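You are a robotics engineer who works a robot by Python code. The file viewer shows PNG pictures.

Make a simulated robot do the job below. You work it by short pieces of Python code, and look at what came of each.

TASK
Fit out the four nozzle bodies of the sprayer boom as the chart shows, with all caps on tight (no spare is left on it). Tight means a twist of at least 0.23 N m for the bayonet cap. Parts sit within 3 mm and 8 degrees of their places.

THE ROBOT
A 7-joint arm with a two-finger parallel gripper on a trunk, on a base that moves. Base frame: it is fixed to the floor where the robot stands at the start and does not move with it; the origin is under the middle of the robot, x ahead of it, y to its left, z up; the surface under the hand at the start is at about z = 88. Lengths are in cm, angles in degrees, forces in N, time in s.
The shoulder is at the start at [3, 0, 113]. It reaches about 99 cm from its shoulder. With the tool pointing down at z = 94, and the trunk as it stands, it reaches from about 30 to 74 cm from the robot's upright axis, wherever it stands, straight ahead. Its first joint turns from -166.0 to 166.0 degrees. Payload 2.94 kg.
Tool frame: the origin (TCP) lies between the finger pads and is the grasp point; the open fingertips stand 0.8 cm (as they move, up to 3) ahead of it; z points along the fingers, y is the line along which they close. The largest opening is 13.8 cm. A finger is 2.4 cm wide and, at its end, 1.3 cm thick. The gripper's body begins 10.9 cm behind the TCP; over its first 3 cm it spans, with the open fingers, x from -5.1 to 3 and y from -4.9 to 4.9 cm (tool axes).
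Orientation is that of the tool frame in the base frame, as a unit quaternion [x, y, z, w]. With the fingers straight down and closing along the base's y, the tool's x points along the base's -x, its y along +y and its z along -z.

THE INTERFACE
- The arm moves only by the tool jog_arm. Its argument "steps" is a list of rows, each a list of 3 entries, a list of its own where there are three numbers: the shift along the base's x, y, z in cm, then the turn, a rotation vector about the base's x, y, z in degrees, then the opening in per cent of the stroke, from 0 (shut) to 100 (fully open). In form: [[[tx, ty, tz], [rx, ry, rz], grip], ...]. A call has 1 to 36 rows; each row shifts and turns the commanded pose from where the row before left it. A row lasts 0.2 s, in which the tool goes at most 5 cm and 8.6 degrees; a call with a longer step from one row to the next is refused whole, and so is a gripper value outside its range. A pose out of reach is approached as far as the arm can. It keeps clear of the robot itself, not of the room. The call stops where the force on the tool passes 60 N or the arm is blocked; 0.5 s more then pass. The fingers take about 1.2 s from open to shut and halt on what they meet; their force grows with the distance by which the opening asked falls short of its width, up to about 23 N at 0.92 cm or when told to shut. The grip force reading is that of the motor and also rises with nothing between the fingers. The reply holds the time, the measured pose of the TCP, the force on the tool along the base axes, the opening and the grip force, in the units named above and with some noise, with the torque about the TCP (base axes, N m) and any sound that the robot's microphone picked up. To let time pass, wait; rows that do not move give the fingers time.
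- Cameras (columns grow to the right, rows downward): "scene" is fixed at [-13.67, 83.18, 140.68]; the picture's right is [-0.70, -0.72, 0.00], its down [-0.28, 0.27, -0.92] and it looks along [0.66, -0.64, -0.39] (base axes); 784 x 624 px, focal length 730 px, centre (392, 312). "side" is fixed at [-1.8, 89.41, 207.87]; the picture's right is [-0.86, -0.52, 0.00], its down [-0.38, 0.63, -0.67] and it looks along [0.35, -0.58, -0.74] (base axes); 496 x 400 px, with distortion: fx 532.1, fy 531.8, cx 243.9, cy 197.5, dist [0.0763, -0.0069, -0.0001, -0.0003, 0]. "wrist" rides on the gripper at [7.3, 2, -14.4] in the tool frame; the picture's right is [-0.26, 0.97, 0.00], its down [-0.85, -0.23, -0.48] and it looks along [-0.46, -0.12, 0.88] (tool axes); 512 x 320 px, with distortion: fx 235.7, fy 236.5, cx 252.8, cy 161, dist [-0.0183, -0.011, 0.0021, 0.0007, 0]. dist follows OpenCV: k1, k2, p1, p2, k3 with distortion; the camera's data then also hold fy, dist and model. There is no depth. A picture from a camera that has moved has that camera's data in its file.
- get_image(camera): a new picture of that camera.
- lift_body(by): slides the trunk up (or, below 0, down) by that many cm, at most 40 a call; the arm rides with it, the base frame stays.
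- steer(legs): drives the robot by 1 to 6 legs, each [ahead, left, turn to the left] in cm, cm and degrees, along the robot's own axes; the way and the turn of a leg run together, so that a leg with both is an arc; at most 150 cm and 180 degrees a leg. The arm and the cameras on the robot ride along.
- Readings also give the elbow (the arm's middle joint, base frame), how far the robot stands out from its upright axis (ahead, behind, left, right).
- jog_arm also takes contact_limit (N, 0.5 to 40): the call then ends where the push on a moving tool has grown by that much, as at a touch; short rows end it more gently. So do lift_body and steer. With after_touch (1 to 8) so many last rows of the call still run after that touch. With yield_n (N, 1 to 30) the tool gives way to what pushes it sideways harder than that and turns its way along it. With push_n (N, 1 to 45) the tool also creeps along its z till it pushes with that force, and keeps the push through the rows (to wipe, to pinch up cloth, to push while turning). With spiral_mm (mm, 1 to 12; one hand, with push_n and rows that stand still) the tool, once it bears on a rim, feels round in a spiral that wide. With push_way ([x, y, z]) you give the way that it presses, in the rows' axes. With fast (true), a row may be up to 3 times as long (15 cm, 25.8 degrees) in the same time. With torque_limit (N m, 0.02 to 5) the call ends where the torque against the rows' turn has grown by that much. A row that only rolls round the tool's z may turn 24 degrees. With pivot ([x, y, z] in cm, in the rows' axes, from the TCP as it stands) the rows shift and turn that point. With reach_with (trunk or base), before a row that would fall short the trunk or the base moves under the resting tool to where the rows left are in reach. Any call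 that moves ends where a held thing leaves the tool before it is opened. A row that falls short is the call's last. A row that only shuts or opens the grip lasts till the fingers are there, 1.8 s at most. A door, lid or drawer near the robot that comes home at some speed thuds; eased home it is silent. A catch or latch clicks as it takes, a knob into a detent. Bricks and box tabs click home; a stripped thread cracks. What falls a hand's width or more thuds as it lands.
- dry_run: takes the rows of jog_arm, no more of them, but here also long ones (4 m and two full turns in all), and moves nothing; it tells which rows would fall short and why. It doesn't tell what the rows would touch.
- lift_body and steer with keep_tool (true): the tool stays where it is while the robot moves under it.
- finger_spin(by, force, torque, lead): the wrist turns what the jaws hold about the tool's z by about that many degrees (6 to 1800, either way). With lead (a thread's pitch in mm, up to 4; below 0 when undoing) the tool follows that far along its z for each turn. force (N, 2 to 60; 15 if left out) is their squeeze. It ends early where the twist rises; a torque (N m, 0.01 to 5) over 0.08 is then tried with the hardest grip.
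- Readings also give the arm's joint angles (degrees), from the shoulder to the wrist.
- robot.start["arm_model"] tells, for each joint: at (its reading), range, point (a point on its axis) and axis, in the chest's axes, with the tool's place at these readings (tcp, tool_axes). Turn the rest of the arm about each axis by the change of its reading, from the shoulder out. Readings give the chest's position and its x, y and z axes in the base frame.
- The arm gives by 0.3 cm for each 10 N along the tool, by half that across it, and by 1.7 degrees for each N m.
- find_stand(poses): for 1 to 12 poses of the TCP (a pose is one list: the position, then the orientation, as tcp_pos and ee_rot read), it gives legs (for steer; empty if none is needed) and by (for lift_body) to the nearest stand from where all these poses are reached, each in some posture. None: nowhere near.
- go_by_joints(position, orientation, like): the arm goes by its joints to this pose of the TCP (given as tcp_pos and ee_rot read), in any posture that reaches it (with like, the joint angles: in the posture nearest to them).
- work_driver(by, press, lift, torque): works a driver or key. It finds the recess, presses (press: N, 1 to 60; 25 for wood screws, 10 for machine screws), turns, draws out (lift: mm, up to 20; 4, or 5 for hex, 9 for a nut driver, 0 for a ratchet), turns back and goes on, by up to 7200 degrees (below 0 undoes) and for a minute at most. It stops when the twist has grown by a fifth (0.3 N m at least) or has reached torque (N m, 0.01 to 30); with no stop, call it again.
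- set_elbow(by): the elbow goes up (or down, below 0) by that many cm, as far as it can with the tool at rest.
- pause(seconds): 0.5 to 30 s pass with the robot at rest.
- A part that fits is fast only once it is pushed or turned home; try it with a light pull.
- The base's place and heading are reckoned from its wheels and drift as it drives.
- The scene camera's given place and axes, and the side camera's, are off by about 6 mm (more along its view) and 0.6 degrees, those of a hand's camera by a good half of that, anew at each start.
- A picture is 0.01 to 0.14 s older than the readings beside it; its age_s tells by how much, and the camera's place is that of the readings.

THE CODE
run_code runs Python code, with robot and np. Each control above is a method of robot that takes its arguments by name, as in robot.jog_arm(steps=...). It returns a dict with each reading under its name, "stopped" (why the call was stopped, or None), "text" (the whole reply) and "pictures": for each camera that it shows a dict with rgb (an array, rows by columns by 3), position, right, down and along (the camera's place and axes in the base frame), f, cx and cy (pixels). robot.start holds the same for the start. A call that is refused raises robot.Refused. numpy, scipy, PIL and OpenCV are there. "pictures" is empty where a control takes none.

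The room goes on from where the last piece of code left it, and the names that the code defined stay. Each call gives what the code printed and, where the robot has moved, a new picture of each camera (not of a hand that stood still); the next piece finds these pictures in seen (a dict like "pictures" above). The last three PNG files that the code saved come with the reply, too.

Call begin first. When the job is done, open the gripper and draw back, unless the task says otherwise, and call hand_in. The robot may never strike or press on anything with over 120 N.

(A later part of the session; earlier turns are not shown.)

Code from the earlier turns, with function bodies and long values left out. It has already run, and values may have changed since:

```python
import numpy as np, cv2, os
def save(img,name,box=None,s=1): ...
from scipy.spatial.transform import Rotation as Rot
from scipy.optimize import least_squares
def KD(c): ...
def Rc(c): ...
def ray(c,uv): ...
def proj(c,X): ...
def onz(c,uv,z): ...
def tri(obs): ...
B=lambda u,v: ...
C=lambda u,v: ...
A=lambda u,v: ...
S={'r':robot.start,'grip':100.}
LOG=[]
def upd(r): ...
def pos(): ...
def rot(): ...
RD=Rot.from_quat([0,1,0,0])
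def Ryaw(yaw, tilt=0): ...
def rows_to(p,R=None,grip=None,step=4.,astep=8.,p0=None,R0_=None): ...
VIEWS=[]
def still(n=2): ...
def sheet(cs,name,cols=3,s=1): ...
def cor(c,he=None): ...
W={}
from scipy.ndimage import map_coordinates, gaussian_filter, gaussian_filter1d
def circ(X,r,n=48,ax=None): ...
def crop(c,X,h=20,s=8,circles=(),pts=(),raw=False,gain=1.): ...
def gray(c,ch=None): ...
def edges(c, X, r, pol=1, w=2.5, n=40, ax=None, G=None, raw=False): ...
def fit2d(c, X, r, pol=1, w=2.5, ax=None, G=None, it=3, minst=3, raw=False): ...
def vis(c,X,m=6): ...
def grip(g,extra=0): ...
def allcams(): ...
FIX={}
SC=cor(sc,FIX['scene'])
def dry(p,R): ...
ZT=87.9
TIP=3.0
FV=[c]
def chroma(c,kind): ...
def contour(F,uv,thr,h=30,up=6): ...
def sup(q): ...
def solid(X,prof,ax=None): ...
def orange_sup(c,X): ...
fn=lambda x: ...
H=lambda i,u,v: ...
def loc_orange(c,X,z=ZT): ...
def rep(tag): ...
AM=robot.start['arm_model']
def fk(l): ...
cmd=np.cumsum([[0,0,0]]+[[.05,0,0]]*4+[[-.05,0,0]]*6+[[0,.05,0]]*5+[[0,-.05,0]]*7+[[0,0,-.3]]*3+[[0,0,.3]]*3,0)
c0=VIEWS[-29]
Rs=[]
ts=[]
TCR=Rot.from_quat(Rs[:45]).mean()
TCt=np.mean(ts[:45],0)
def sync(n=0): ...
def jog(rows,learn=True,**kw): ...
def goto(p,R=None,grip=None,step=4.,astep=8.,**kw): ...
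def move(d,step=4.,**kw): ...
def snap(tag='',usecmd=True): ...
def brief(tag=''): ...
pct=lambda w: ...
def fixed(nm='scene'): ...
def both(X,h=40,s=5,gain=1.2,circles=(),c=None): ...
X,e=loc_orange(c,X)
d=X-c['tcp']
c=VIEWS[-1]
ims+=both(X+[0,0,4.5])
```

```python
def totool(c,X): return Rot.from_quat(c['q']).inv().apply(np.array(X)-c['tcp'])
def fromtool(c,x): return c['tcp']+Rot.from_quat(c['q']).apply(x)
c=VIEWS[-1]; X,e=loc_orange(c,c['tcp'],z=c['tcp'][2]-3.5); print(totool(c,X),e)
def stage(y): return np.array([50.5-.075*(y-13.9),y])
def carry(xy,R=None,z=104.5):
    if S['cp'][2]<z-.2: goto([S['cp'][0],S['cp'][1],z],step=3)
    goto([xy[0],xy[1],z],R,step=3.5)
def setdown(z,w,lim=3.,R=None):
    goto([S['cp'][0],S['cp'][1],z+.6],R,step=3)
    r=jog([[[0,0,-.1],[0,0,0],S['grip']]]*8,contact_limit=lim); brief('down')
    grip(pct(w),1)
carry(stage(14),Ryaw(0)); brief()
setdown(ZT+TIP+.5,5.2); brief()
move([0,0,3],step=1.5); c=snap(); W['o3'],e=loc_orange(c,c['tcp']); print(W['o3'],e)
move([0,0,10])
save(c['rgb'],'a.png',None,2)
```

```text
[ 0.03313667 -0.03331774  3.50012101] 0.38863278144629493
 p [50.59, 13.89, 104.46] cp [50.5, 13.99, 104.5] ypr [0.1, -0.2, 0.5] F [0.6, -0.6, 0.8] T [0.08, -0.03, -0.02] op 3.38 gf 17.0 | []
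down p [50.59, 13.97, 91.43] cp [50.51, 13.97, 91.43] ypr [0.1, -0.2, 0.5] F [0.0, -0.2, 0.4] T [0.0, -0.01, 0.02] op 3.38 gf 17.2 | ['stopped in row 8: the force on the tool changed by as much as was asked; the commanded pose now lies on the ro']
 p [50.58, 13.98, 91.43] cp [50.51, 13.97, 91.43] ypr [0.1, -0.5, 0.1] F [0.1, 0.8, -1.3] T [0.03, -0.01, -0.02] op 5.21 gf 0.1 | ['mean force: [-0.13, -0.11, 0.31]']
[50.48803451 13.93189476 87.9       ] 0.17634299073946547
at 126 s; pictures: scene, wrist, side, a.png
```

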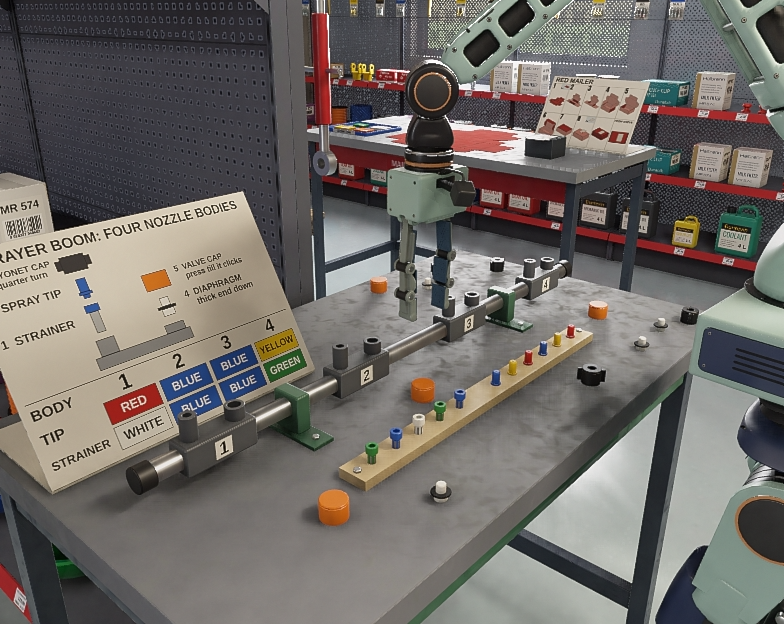

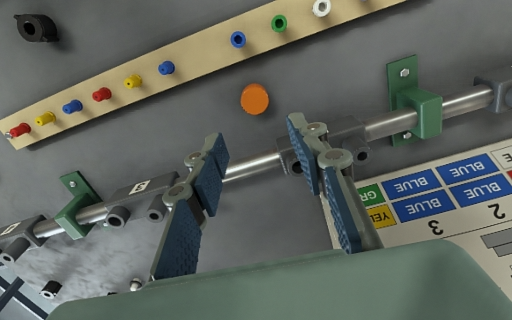

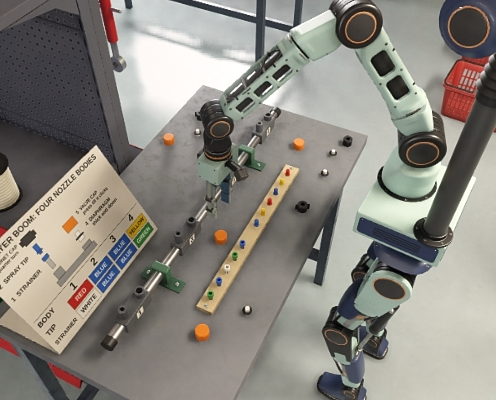

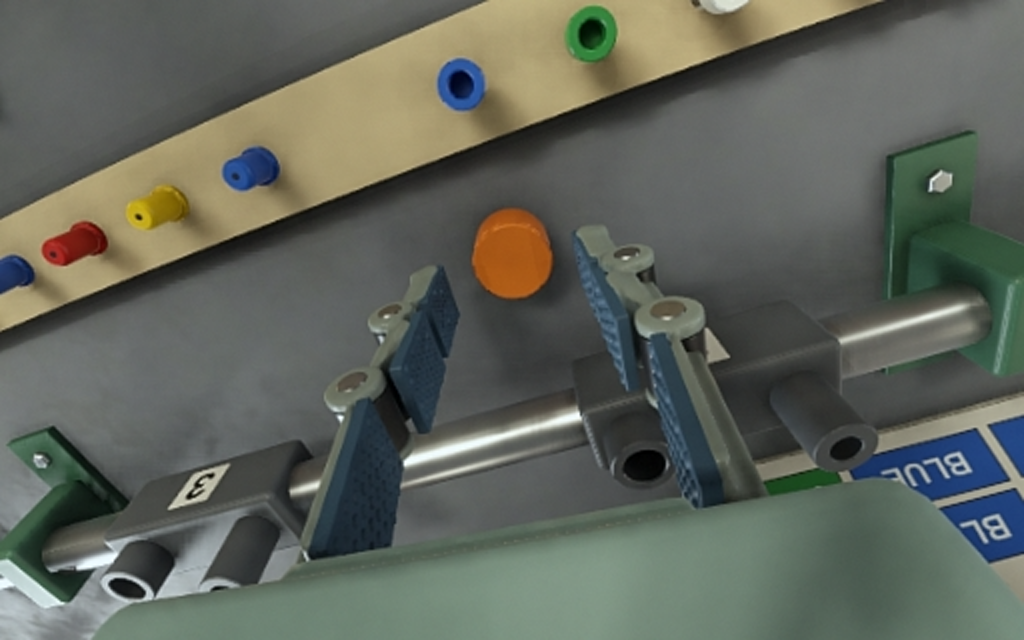

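```python
def tcp_for(X,R,d): return np.array(X,float)-R.apply([0,0,d])
R=Ryaw(0,13)
goto([72,-12,104.5],R,pct(5.6)); 
G=np.array([87.2,-11.6,ZT+1.5])
goto(tcp_for(G+[0,0,4.5],R,2.2),R); c=snap(); X,e=loc_orange(c,G); print(X,e); brief()
G[:2]=X[:2]; goto(tcp_for(G+[0,0,2],R,2.2),R); c=snap(); X,e=loc_orange(c,G); print(X,e)
G[:2]=X[:2]; goto(tcp_for(G,R,2.2),R,step=1); brief()
ims=both(G)
grip(pct(2.6),1); brief('closed'); zpick=S['cp'][2]
ims+=both(G)
goto(S['cp']+[-.5,0,3],step=1); brief('up'); ims+=both(G+[-.5,0,3])
sheet(ims,'a.png',4)
```

```text
[ 87.38952916 -11.79028436  87.9       ] 0.1720962246761599
 p [86.71, -11.49, 96.06] cp [86.71, -11.58, 96.05] ypr [0.1, -12.7, -0.1] F [-0.1, -0.1, -0.9] T [-0.02, 0.02, -0.04] op 5.57 gf 0.2 | []
[ 87.25514623 -11.80692968  87.9       ] 0.19193891858770198
 p [86.78, -11.94, 91.5] cp [86.76, -11.82, 91.54] ypr [0.1, -13.2, 0.1] F [1.3, 0.4, 0.8] T [-0.02, 0.02, 0.0] op 5.57 gf 0.0 | []
closed p [86.78, -11.95, 91.52] cp [86.76, -11.82, 91.54] ypr [0.1, -13.2, 0.1] F [-0.2, -0.2, -0.1] T [-0.02, 0.01, 0.02] op 3.38 gf 18.1 | ['mean force: [-0.33, -0.11, 0.03]']
up p [86.29, -11.81, 94.49] cp [86.27, -11.82, 94.53] ypr [-0.1, -13.2, 0.2] F [0.0, -0.2, -0.7] T [0.0, 0.0, -0.01] op 3.38 gf 18.0 | []
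at 133 s; pictures: scene, wrist, side, a.png
```

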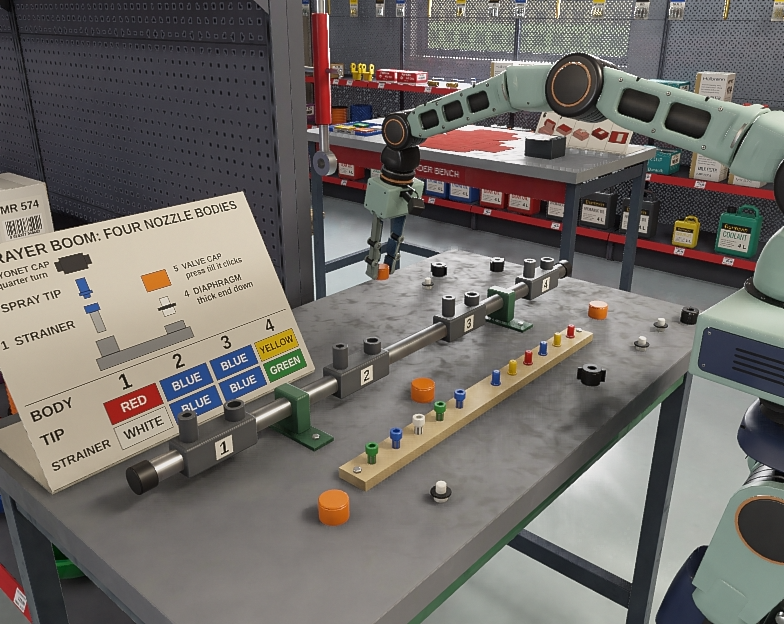

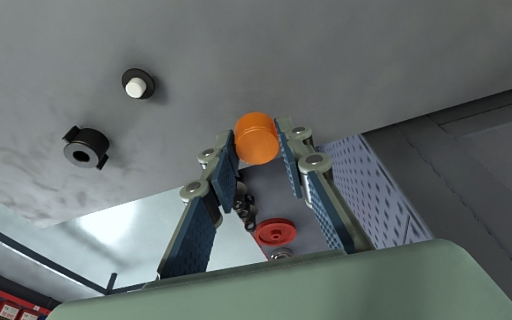

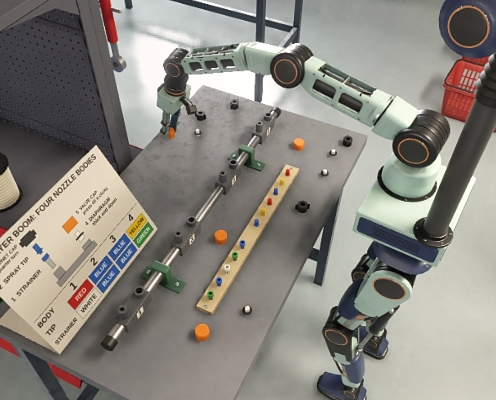

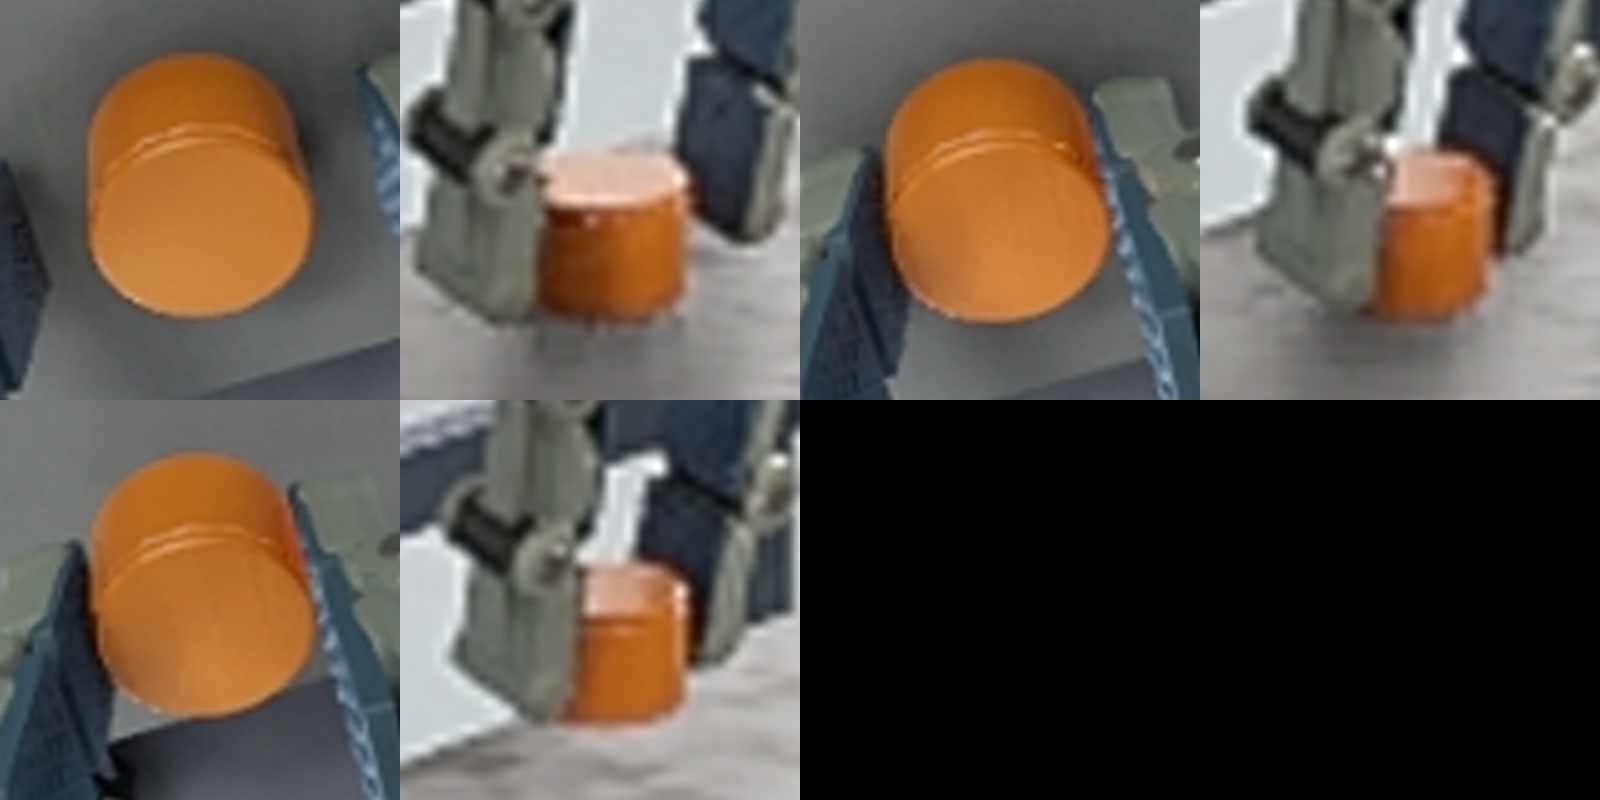

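```python
goto([80,-12,104.5],R,step=3); goto([54,-5,104.5],R); carry(stage(22)-[.5,0],R)
setdown(zpick,5.2); brief()
move([0,0,3],step=1.5); c=snap(); W['o4'],e=loc_orange(c,c['tcp']); print(W['o4'],e); ims=both(W['o4']+[0,0,1])
move([0,0,10]); goto([54,-5,104.5],Ryaw(0),pct(4)); goto([78,-19.8,104.5],Ryaw(0))
goto([80.9,-19.85,94.2],Ryaw(0),step=3); brief(); c=snap()
ims+=both(W['d4']-[0,0,1],h=20,s=10,c=c,circles=[(W['d4'],.55),([*W['d4'][:2],ZT+1.1],1.17)])
sheet(ims,'a.png',4)
```

```text
down p [49.37, 22.08, 91.56] cp [49.36, 22.05, 91.56] ypr [-0.1, -13.1, 0.1] F [-1.0, -0.2, 1.0] T [0.0, -0.01, -0.03] op 3.38 gf 18.4 | ['stopped in row 8: the force on the tool changed by as much as was asked; the commanded pose now lies on the ro']
 p [49.37, 22.08, 91.56] cp [49.36, 22.05, 91.56] ypr [-0.1, -13.1, 0.1] F [1.0, 0.9, 1.4] T [0.0, -0.01, 0.0] op 5.21 gf 0.1 | ['mean force: [-0.03, -0.14, -0.22]']
[49.86740762 22.00786069 87.9       ] 0.1813509937258663
 p [80.83, -19.88, 94.17] cp [80.89, -19.85, 94.2] ypr [-0.2, 0.0, 0.1] F [0.0, -0.2, 0.3] T [0.01, -0.02, 0.0] op 3.99 gf 0.1 | []
at 149 s; pictures: scene, wrist, side, a.png
```

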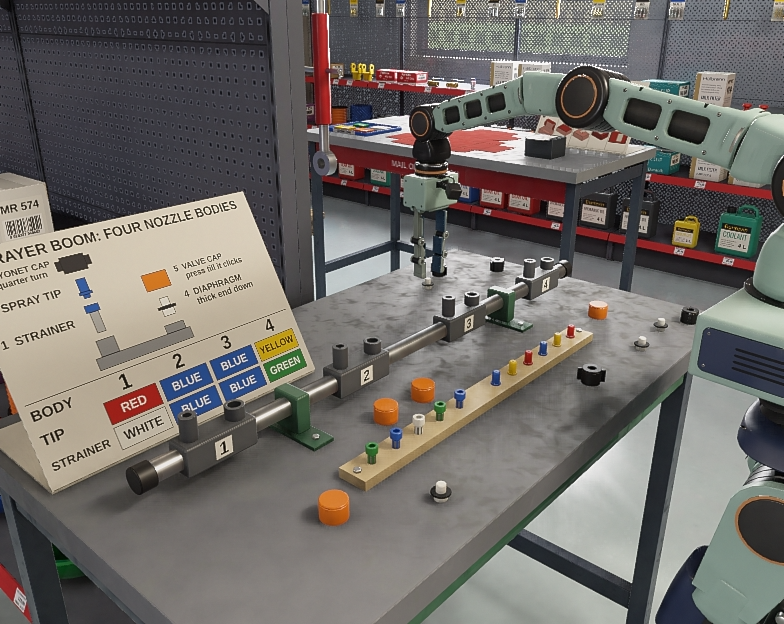

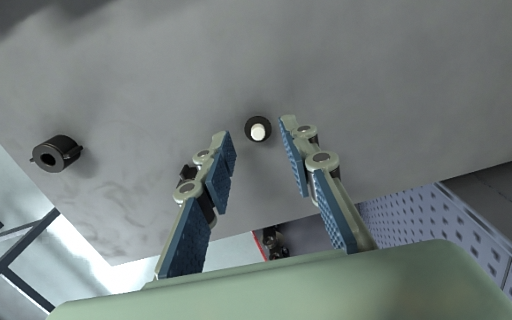

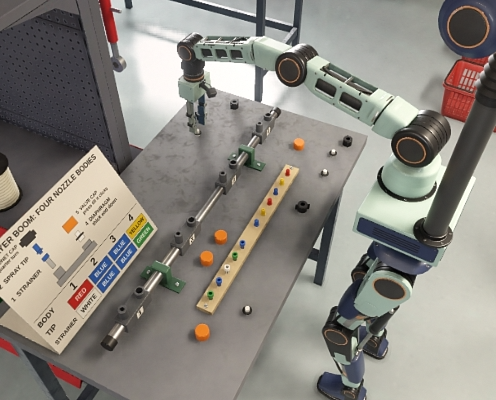

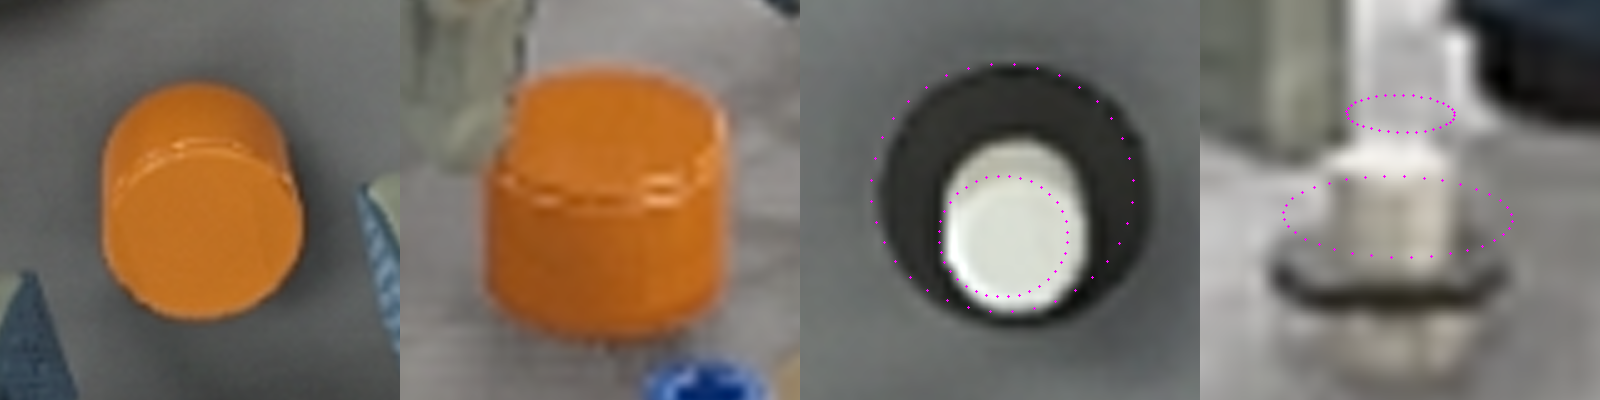

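```python
def dia_sup(c,X,raw=False):
    cc=c if raw else cor(c); G=gray(c)
    uv=proj(cc,[X[0],X[1],X[2]+1.9]); uf=proj(cc,[X[0],X[1],X[2]+1.0])
    u,v=int(uv[0]),int(uv[1]); wv=np.percentile(G[v-3:v+4,u-3:u+4],70)
    u,v=int(uf[0]),int(uf[1]); pa=G[v-22:v+23,u-22:u+23]; dk=np.percentile(pa,3); bg=np.median(pa)
    k1=contour(G,uv,(wv+dk)/2+10,h=22); k2=contour(-G,uf,-(dk+bg)/2,h=24)
    return sup(k1)+.08,sup(k2)+.08
X0=np.array([80.93,-19.8,ZT])
vs=[c,FV[3],FV[4],FV[5],FV[6]]
for v in vs:
    h1,h2=dia_sup(v,X0)
    fn=lambda x:np.concatenate([sup(proj(cor(v),solid([x[0],x[1],ZT],[(x[2],1.1),(x[2],x[3]-.08),(x[2]-.08,x[3])])))-h1,sup(proj(cor(v),solid([x[0],x[1],ZT],[(x[4],1.1-x[5]),(x[4],1.1)])))-h2])
    s=least_squares(fn,[X0[0],X0[1],.6,2.2,1.2,.2],loss='soft_l1',f_scale=.3); print(s.x.round(2),np.std(s.fun).round(2))
X=onz(SC,np.array(proj(SC,W['d1']-[0,0,1])).round()+(np.array([186,232])/9-20),ZT); print(X)
save(crop(SC,W['d1']-[0,0,1],h=20,s=20,raw=True,gain=1.3,circles=[([X[0],X[1],ZT],.75),([X[0],X[1],ZT+.9],1.2),([X[0],X[1],ZT+1.1],1.2),([X[0],X[1],ZT+1.1],.6),([X[0],X[1],ZT+2.3],.6)]),'a.png')
```

```text
[ 81.1  -19.77   0.58   2.21   1.25   0.27] 0.31
[ 81.18 -19.88   0.59   2.17   1.24   0.33] 0.25
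[ 81.2  -19.79   0.6    2.11   1.21   0.39] 0.2
[ 81.08 -19.76   0.59   2.23   1.23   0.62] 0.6
[ 81.13 -19.61   0.6    2.16   1.2    0.71] 0.52
[32.32566516 29.7328522  87.9       ]
at 149 s; pictures: a.png
```

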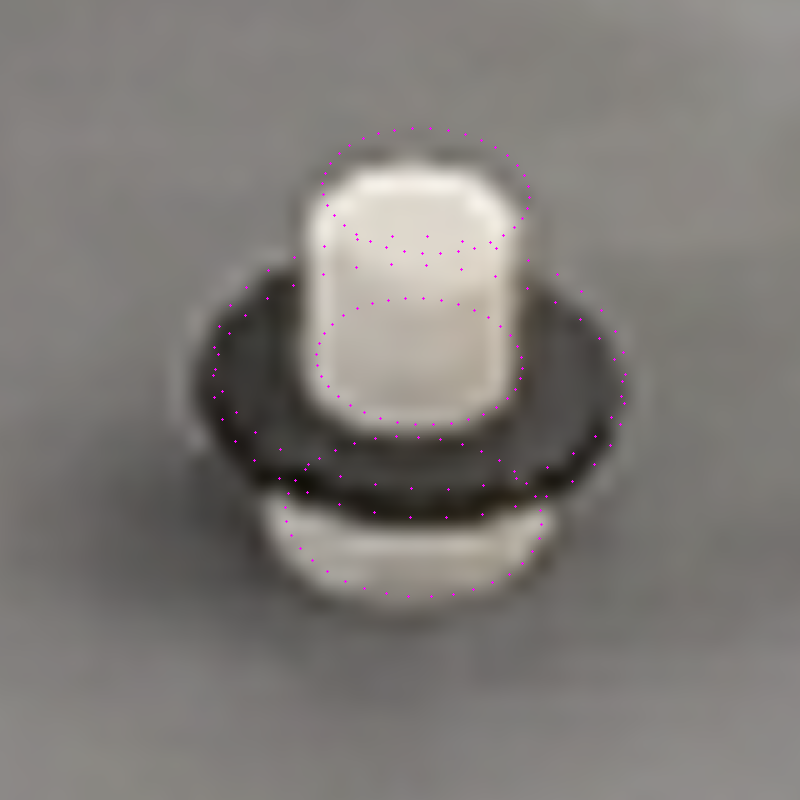

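```python
DP1=[(.59,1.12),(.59,2.12),(.51,2.2)]; DP2=[(1.23,.88),(1.23,1.12)]
def loc_dia(c,X,z=ZT):
    h1,h2=dia_sup(c,np.array([X[0],X[1],z]))
    fn=lambda x:np.concatenate([sup(proj(cor(c),solid([x[0],x[1],z],DP1)))-h1,sup(proj(cor(c),solid([x[0],x[1],z],DP2)))-h2])
    s=least_squares(fn,X[:2],loss='cauchy',f_scale=.3)
    return np.array([s.x[0],s.x[1],z]),np.median(np.abs(s.fun))
def align(X,c,z,R=None,step=1.):
    d=X-c['tcp']; return goto([c['cp'][0]+d[0],c['cp'][1]+d[1],z],R,step=step)
X,e=loc_dia(c,X0); print(X,e)
align(X,c,ZT+TIP+1.35+.6); c=snap(); X,e=loc_dia(c,X); print(X,e,c['tcp'])
align(X,c,ZT+TIP+1.35); brief(); ims=both(X+[0,0,1.2],h=20,s=10)
grip(pct(.55),1); brief('closed'); zpick=S['cp'][2]; ims+=both(X+[0,0,1.2],h=20,s=10)
move([0,0,2],step=.7); brief('up'); ims+=both(X+[0,0,3.2],h=20,s=10)
sheet(ims,'a.png',4)
```

```text
[ 81.08861382 -19.77540513  87.9       ] 0.22639755391070082
[ 81.08342362 -19.77654491  87.9       ] 0.12399384970002103 [ 81.09153009 -19.78494615  92.81737439]
 p [81.06, -19.77, 92.17] cp [81.11, -19.77, 92.25] ypr [-0.2, 0.0, 0.1] F [-0.1, -0.3, 0.0] T [-0.02, -0.02, -0.01] op 3.99 gf 0.0 | []
closed p [81.05, -19.76, 92.15] cp [81.11, -19.77, 92.25] ypr [-0.2, 0.0, 0.1] F [0.0, 0.5, -0.3] T [0.01, 0.01, -0.02] op 1.23 gf 11.2 | ['mean force: [0.05, -0.02, 0.06]']
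up p [81.18, -19.77, 94.14] cp [81.12, -19.77, 94.24] ypr [-0.2, -0.1, 0.1] F [-0.2, -0.2, 0.9] T [0.01, -0.02, -0.01] op 1.23 gf 13.6 | []
at 154 s; pictures: scene, wrist, side, a.png
```

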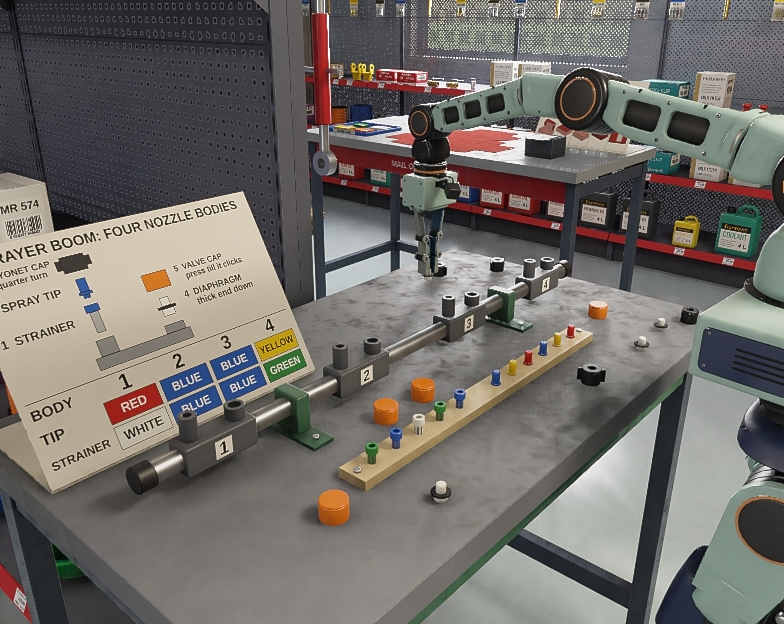

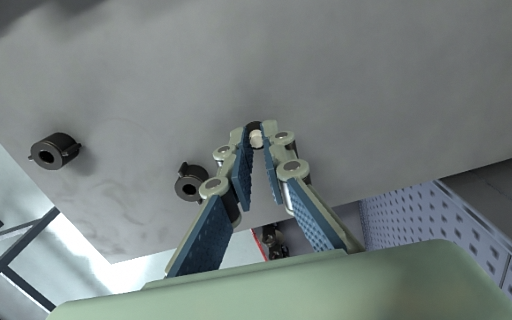

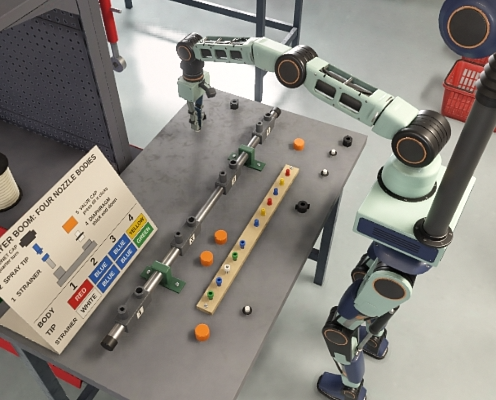

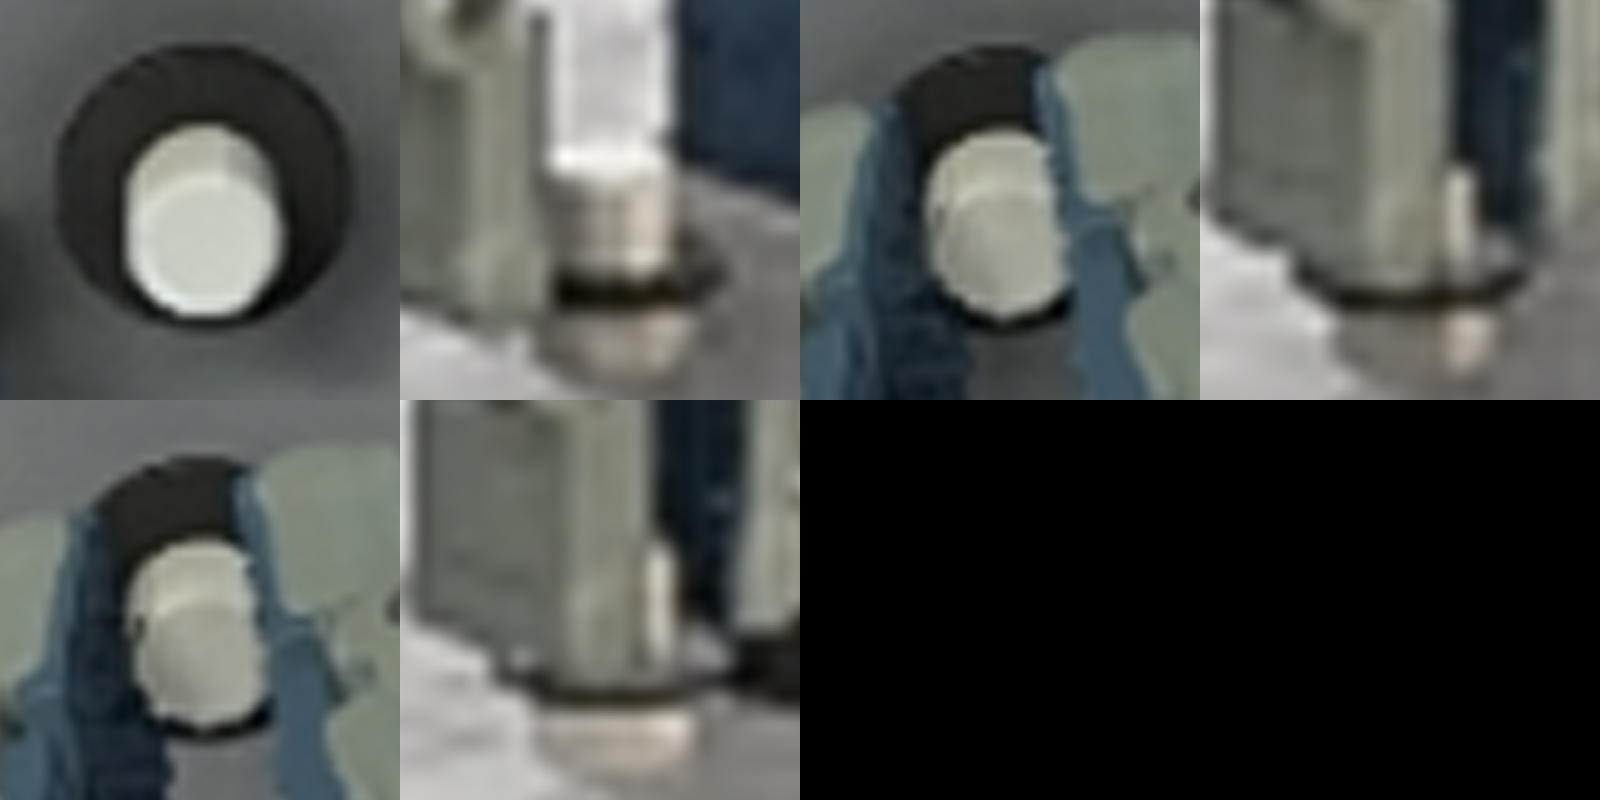

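```python
R=Ryaw(0)
goto([77,-19,104.5],R,step=3); carry(stage(6),R)
setdown(zpick,3.); brief()
move([0,0,2],step=1); c=snap(); W['d4'],e=loc_dia(c,c['tcp']); print(W['d4'],e); ims=both(W['d4']+[0,0,1],h=20,s=10)
move([0,0,10]); 
BH=2.4
def loc_bay(c,X,z=ZT):
    f=fit2d(c,[X[0],X[1],z+BH],.63,1,4.)
    f=fit2d(c,f['X'],.63,1,2.)
    return np.array([f['X'][0],f['X'][1],z]),f
def wing_angle(c,X):
    cc=cor(c); G=gray(c); uv=proj(cc,X+[0,0,1.2]); h=45; up=2
    u0,v0=int(uv[0])-h,int(uv[1])-h
    g=cv2.warpAffine(G.astype(np.float32),np.array([[up,0,-u0*up],[0,up,-v0*up]],float),(2*h*up,2*h*up),borderMode=cv2.BORDER_REPLICATE)
    def msk(P3):
        m=np.zeros(g.shape,np.uint8); q=(proj(cc,P3)-[u0,v0])*up
        cv2.fillConvexPoly(m,cv2.convexHull((q*16).astype(np.int32)),1,shift=4); return m>0
    body=msk(solid(X,[(1.47,0),(1.47,BH)])); sc_=[]
    for a in range(0,180,2):
        u=np.array([np.cos(np.radians(a)),np.sin(np.radians(a)),0]); v=np.array([-u[1],u[0],0])
        m=msk(np.array([X+u*r+v*t+[0,0,z] for r in(-1.98,1.98) for t in(-.14,.14) for z in(.5,2.1)]))&~body
        sc_.append(g[m].mean())
    sc_=gaussian_filter1d(np.array(sc_),1,mode='wrap')
    return 2*int(np.argmin(sc_))
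def wingpts(X,a):
    u=np.array([np.cos(np.radians(a)),np.sin(np.radians(a)),0]); return [X+u*r+[0,0,z] for r in(-2,2) for z in(.5,2.1)]
R=Ryaw(-10,12); G=np.array([84.95,-27.4,ZT+1.5])
goto([72,-25,104.5],R,pct(5.6)); goto(tcp_for(G+[0,0,3],R,2.2),R); brief(); c=snap()
X,f=loc_bay(c,G); a=wing_angle(c,X); print(X,f,a)
ims.append(crop(c,X+[0,0,1.2],h=40,s=5,gain=1.5,circles=[(X+[0,0,BH],.63),(X+[0,0,BH],1.4),(X,1.4)],pts=wingpts(X,a)))
X3,f=loc_bay(c,W['b3']); a3=wing_angle(c,X3); print(X3,f,a3)
ims.append(crop(c,X3+[0,0,1.2],h=40,s=5,gain=1.5,circles=[(X3+[0,0,BH],.63),(X3+[0,0,BH],1.4),(X3,1.4)],pts=wingpts(X3,a3)))
sheet(ims,'a.png',4)
```

```text
down p [51.04, 6.01, 92.1] cp [51.09, 6.0, 92.1] ypr [-0.2, -0.1, 0.0] F [0.2, 0.2, -0.2] T [0.01, 0.02, -0.05] op 1.23 gf 13.7 | ['stopped in row 8: the force on the tool changed by as much as was asked; the commanded pose now lies on the ro']
 p [51.04, 6.01, 92.1] cp [51.09, 6.0, 92.1] ypr [-0.2, -0.1, 0.0] F [0.2, 0.6, -0.1] T [0.01, 0.0, -0.01] op 2.99 gf 0.0 | ['mean force: [0.06, -0.09, 0.14]']
[51.03786925  5.97640838 87.9       ] 0.12060139981783635
 p [84.5, -27.26, 94.6] cp [84.5, -27.31, 94.56] ypr [-10.2, -12.0, 0.1] F [-0.4, 0.9, 0.5] T [0.01, -0.03, -0.01] op 5.61 gf 0.0 | []
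[ 85.06550627 -27.57149818  87.9       ] {'X': array([ 85.06550627, -27.57149818,  90.3       ]), 'r': np.float64(0.6475207149533648), 'uv': array([252.84220484, 128.62736343]), 'rms': 0.19054135900712693, 'n': 40, 'st': 30.58881391323552} 8
[ 78.34454252 -38.83533116  87.9       ] {'X': array([ 78.34454252, -38.83533116,  90.3       ]), 'r': np.float64(0.638096884425603), 'uv': array([ 91.46314292, 118.5195621 ]), 'rms': 0.2927568549377271, 'n': 39, 'st': 36.54701172584814} 82
at 167 s; pictures: scene, wrist, side, a.png
```

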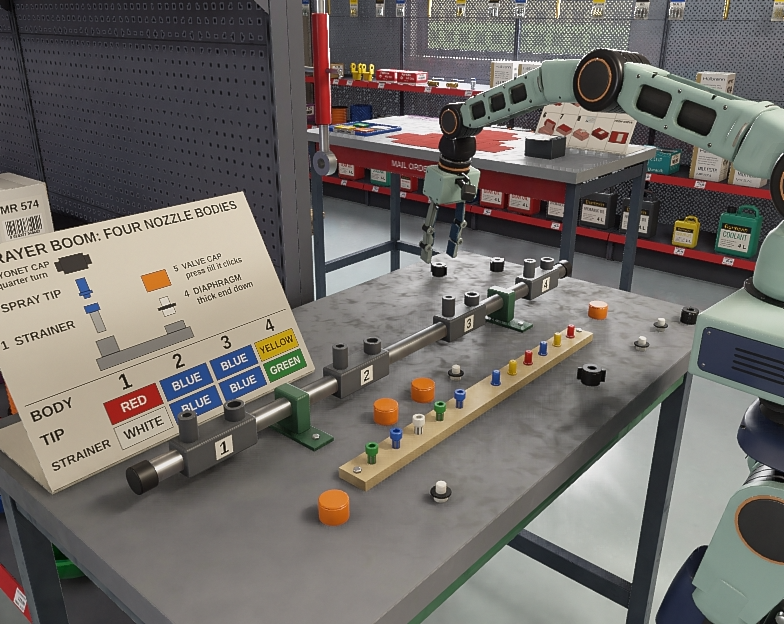

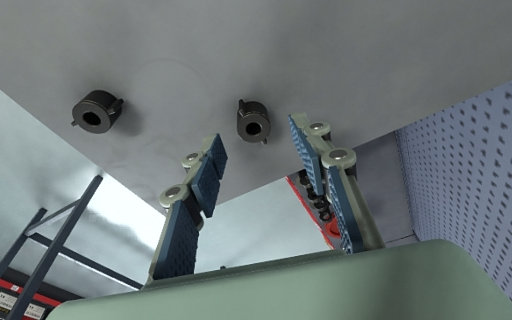

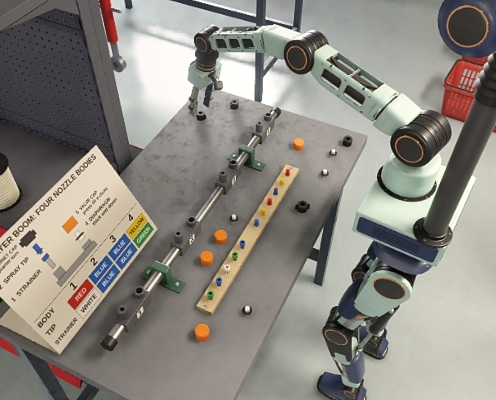

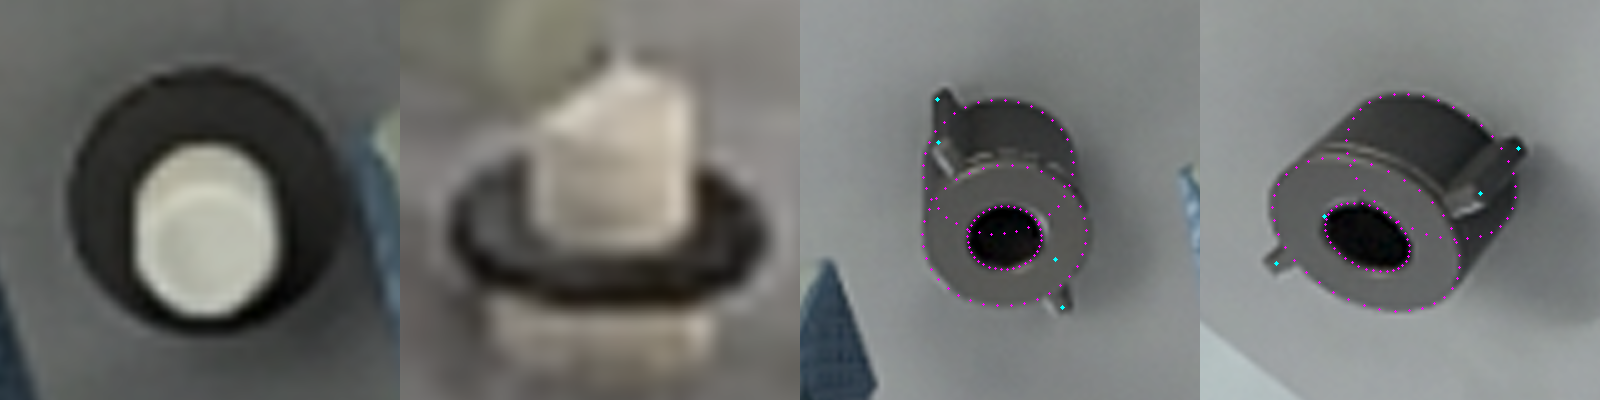

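```python
R=Ryaw(6,12); G[:2]=X[:2]
goto(tcp_for(G+[0,0,2],R,2.2),R); c=snap(); X,f=loc_bay(c,G); print(X,f['rms']); G[:2]=X[:2]
goto(tcp_for(G,R,2.2),R,step=1); brief(); ims=both(G,gain=1.5)
grip(pct(2.0),1); brief('closed'); zpick=S['cp'][2]; ims+=both(G,gain=1.5)
assert 2.6<S['r']['opening']<3.0
goto(S['cp']+[-.3,0,3],step=1); brief('up'); ims+=both(G+[-.3,0,3],gain=1.5)
R=Ryaw(0,12)
goto([80,-26,104.5],R,step=3); carry(stage(-2)-[.5,0],R); brief()
assert 2.6<S['r']['opening']<3.0
setdown(zpick,4.8); brief()
move([0,0,3],step=1.5); c=snap(); W['b4'],f=loc_bay(c,c['tcp']+[.5,0,0]); WA={'b4':wing_angle(c,W['b4'])}; print(W['b4'],f['rms'],WA); ims+=both(W['b4']+[0,0,1],gain=1.5)
move([0,0,10])
sheet(ims,'a.png',4)
R=Ryaw(82); print(dry([78.35,-38.85,96],R)); print(S['r']['text'])
```

```text
[ 85.0713576  -27.55415247  87.9       ] 0.17608393475966166
 p [84.54, -27.51, 91.68] cp [84.61, -27.59, 91.57] ypr [6.1, -12.0, -0.1] F [-0.2, 0.3, -0.5] T [-0.01, 0.02, -0.01] op 5.61 gf 0.1 | []
closed p [84.53, -27.51, 91.67] cp [84.61, -27.59, 91.57] ypr [6.1, -12.0, -0.1] F [-0.3, -0.1, 0.4] T [0.01, 0.0, -0.01] op 2.96 gf 20.4 | ['mean force: [-0.12, -0.07, -0.25]']
up p [84.24, -27.57, 94.66] cp [84.3, -27.59, 94.58] ypr [6.0, -12.0, -0.1] F [-0.2, -0.6, -0.7] T [-0.04, -0.02, 0.0] op 2.96 gf 20.4 | []
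 p [51.17, -1.87, 104.46] cp [51.19, -1.98, 104.5] ypr [0.1, -12.1, -0.0] F [0.1, -0.7, -0.3] T [0.02, 0.01, -0.01] op 2.96 gf 20.0 | []
down p [51.13, -1.94, 91.59] cp [51.2, -1.99, 91.59] ypr [0.2, -12.1, 0.1] F [-0.3, 0.8, -0.1] T [0.01, 0.01, 0.01] op 2.96 gf 20.4 | ['stopped in row 7: the force on the tool changed by as much as was asked; the commanded pose now lies on the ro']
 p [51.13, -1.94, 91.59] cp [51.2, -1.99, 91.59] ypr [0.2, -12.1, 0.1] F [-0.3, 0.8, -0.8] T [-0.01, -0.01, -0.02] op 4.75 gf 0.1 | ['mean force: [-0.22, 0.33, -0.05]']
[51.7122136  -1.98594746 87.9       ] 0.18585312598357626 {'b4': 2}
every row is in reach
time_s: 181.4
tcp_pos: [51.25, -1.98, 104.61]
ee_rot: [-0.002, 0.994, 0.001, 0.105]
contact_force: [0.5, -0.1, 0.2]
wrist_torque: [-0.06, 0.03, 0.0]
opening: 4.75
grip_force: 0.0
joint angles: [-11.6, 14.0, 9.8, 126.8, -13.7, 28.7, 32.0]
elbow: [22.76, -12.02, 156.21]
joints allow a turn about the tool's z of: [210.0, -250.0]
trunk travel left (down, up): [-44.0, 1.4]
robot x, y, heading: [7.76, -14.78, -0.2]
stands out: [45.6, 28.3, 28.3, 28.3]
chest position: [7.98, -14.95, 121.84]
chest axes: [[1.0, 0.0003, -0.0004], [-0.0003, 1.0, -0.0001], [0.0004, 0.0001, 1.0]]
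at 181 s; pictures: scene, wrist, side, a.png
```

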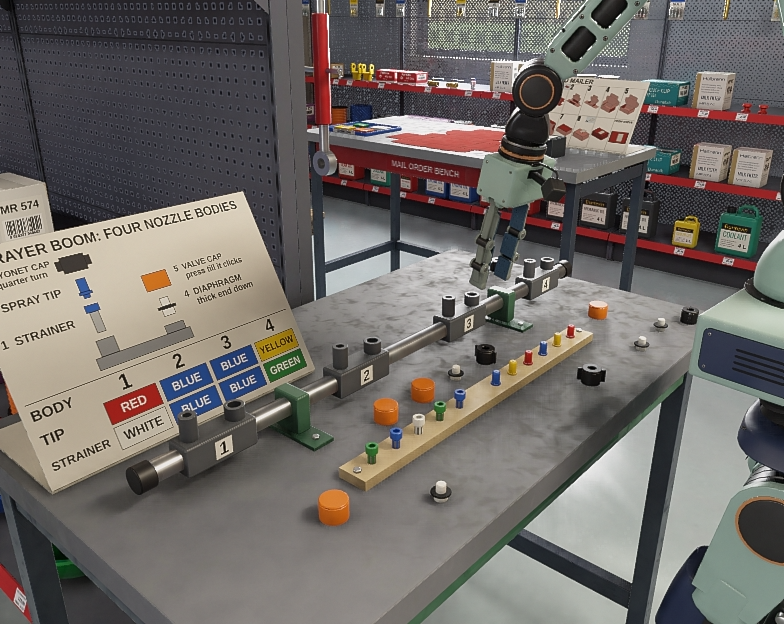

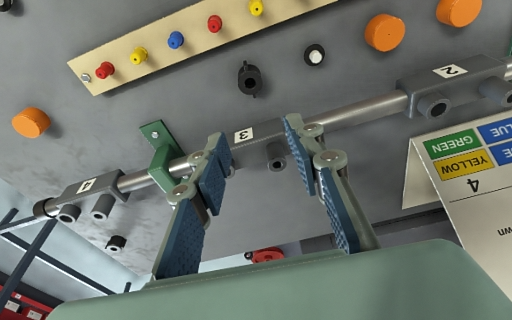

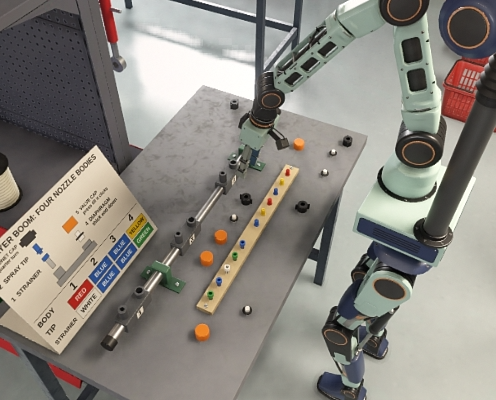

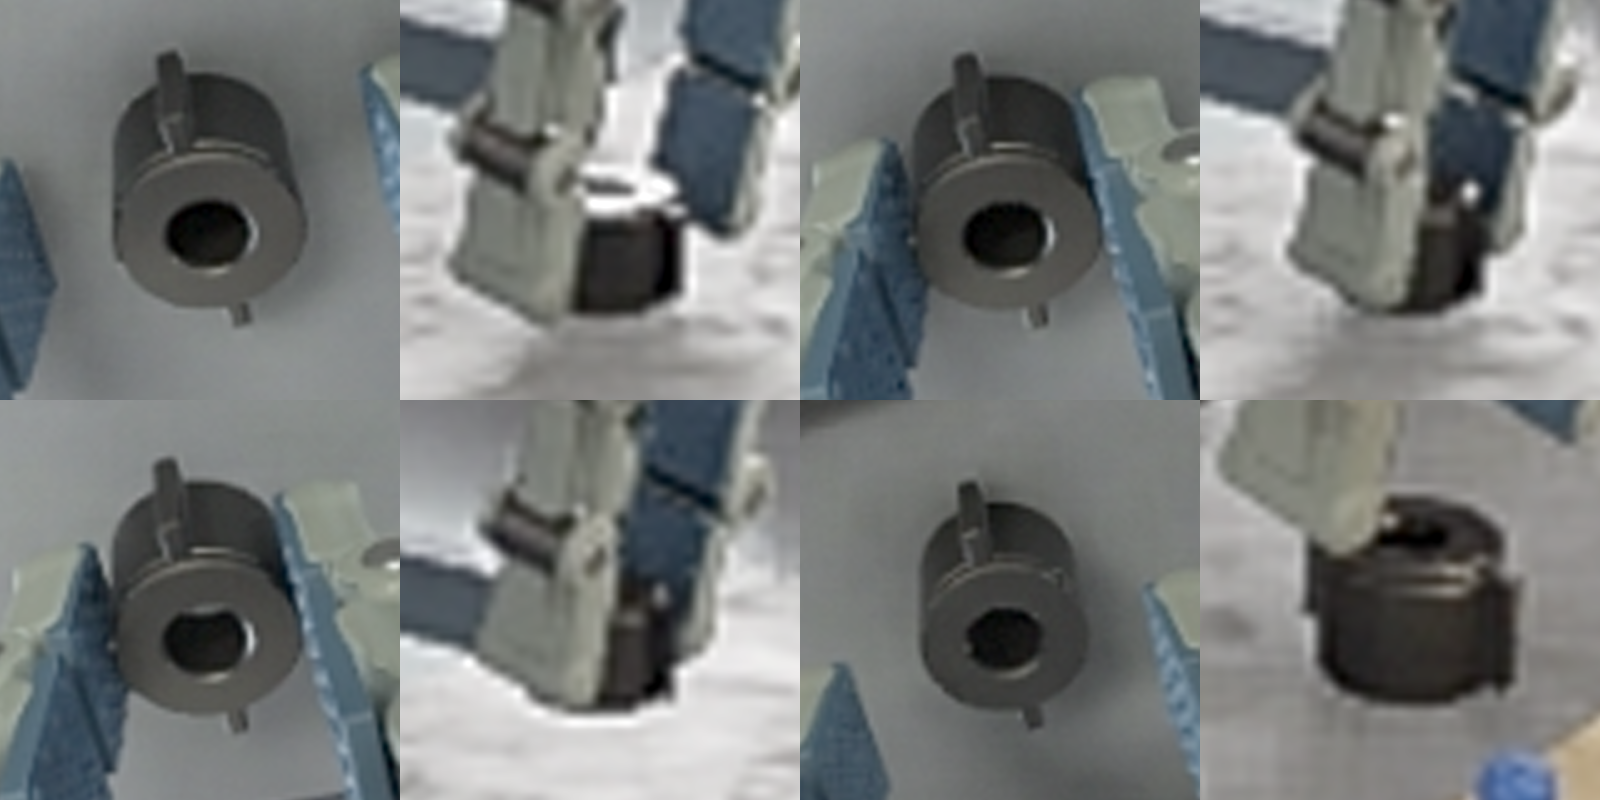

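```python
R=Ryaw(82); G=np.array([78.35,-38.85,ZT])
goto([73,-35,104.5],R,pct(5.2)); goto([G[0],G[1],94.2],R,step=3); brief(); c=snap()
X,f=loc_bay(c,G); a=wing_angle(c,X); print(X,f['rms'],a)
align(X,c,92.6,R); c=snap(); X,f=loc_bay(c,X); print(X,f['rms'])
align(X,c,ZT+TIP+.6,R); brief(); ims=both(X+[0,0,1.2],gain=1.5)
grip(pct(2.1),1); brief('closed'); zpick=S['cp'][2]; ims+=both(X+[0,0,1.2],gain=1.5)
assert 2.8<S['r']['opening']<3.1
goto(S['cp']+[-.3,0,3],step=1); brief('up'); ims+=both(X+[-.3,0,4.2],gain=1.5)
goto([73,-35,104.5],R,step=3); R=Ryaw(0); carry(stage(-9.5)-[.7,0],R); brief()
assert 2.8<S['r']['opening']<3.1
sheet(ims,'a.png',4)
```

```text
p [78.17, -38.88, 94.32] cp [78.32, -38.85, 94.22] ypr [82.3, -0.2, -0.2] F [0.6, 0.0, 0.2] T [0.0, 0.01, 0.01] op 5.14 gf 0.0 | []
[ 78.33800678 -38.91631361  87.9       ] 0.19249191515449685 82
!! pose off by [-0.17  0.2   0.91]
[ 78.27582049 -38.83567352  87.9       ] 0.15949592380619546
 p [78.17, -38.93, 92.24] cp [78.42, -38.98, 91.5] ypr [82.1, -0.1, -0.2] F [1.0, -0.1, 0.5] T [-0.01, 0.02, -0.01] op 5.14 gf 0.1 | []
closed p [78.17, -38.93, 92.23] cp [78.42, -38.98, 91.5] ypr [82.1, -0.1, -0.2] F [0.1, -0.6, 0.9] T [-0.01, 0.01, 0.01] op 2.98 gf 18.8 | ['mean force: [-0.29, -0.11, -0.13]']
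!! pose off by [-0.03  0.03  0.78]
up p [78.09, -38.95, 95.28] cp [78.11, -38.98, 94.6] ypr [82.1, -0.1, -0.2] F [-0.2, -1.0, 0.5] T [-0.02, -0.03, -0.03] op 2.98 gf 18.5 | []
!! pose off by [-0.22  0.02  0.68]
!! pose off by [-0.13  0.07  0.52]
 p [51.42, -9.43, 105.02] cp [51.54, -9.49, 104.56] ypr [-0.3, 0.1, -0.1] F [0.9, 0.4, -0.2] T [0.02, 0.02, -0.01] op 2.98 gf 17.7 | []
at 194 s; pictures: scene, wrist, side, a.png
```

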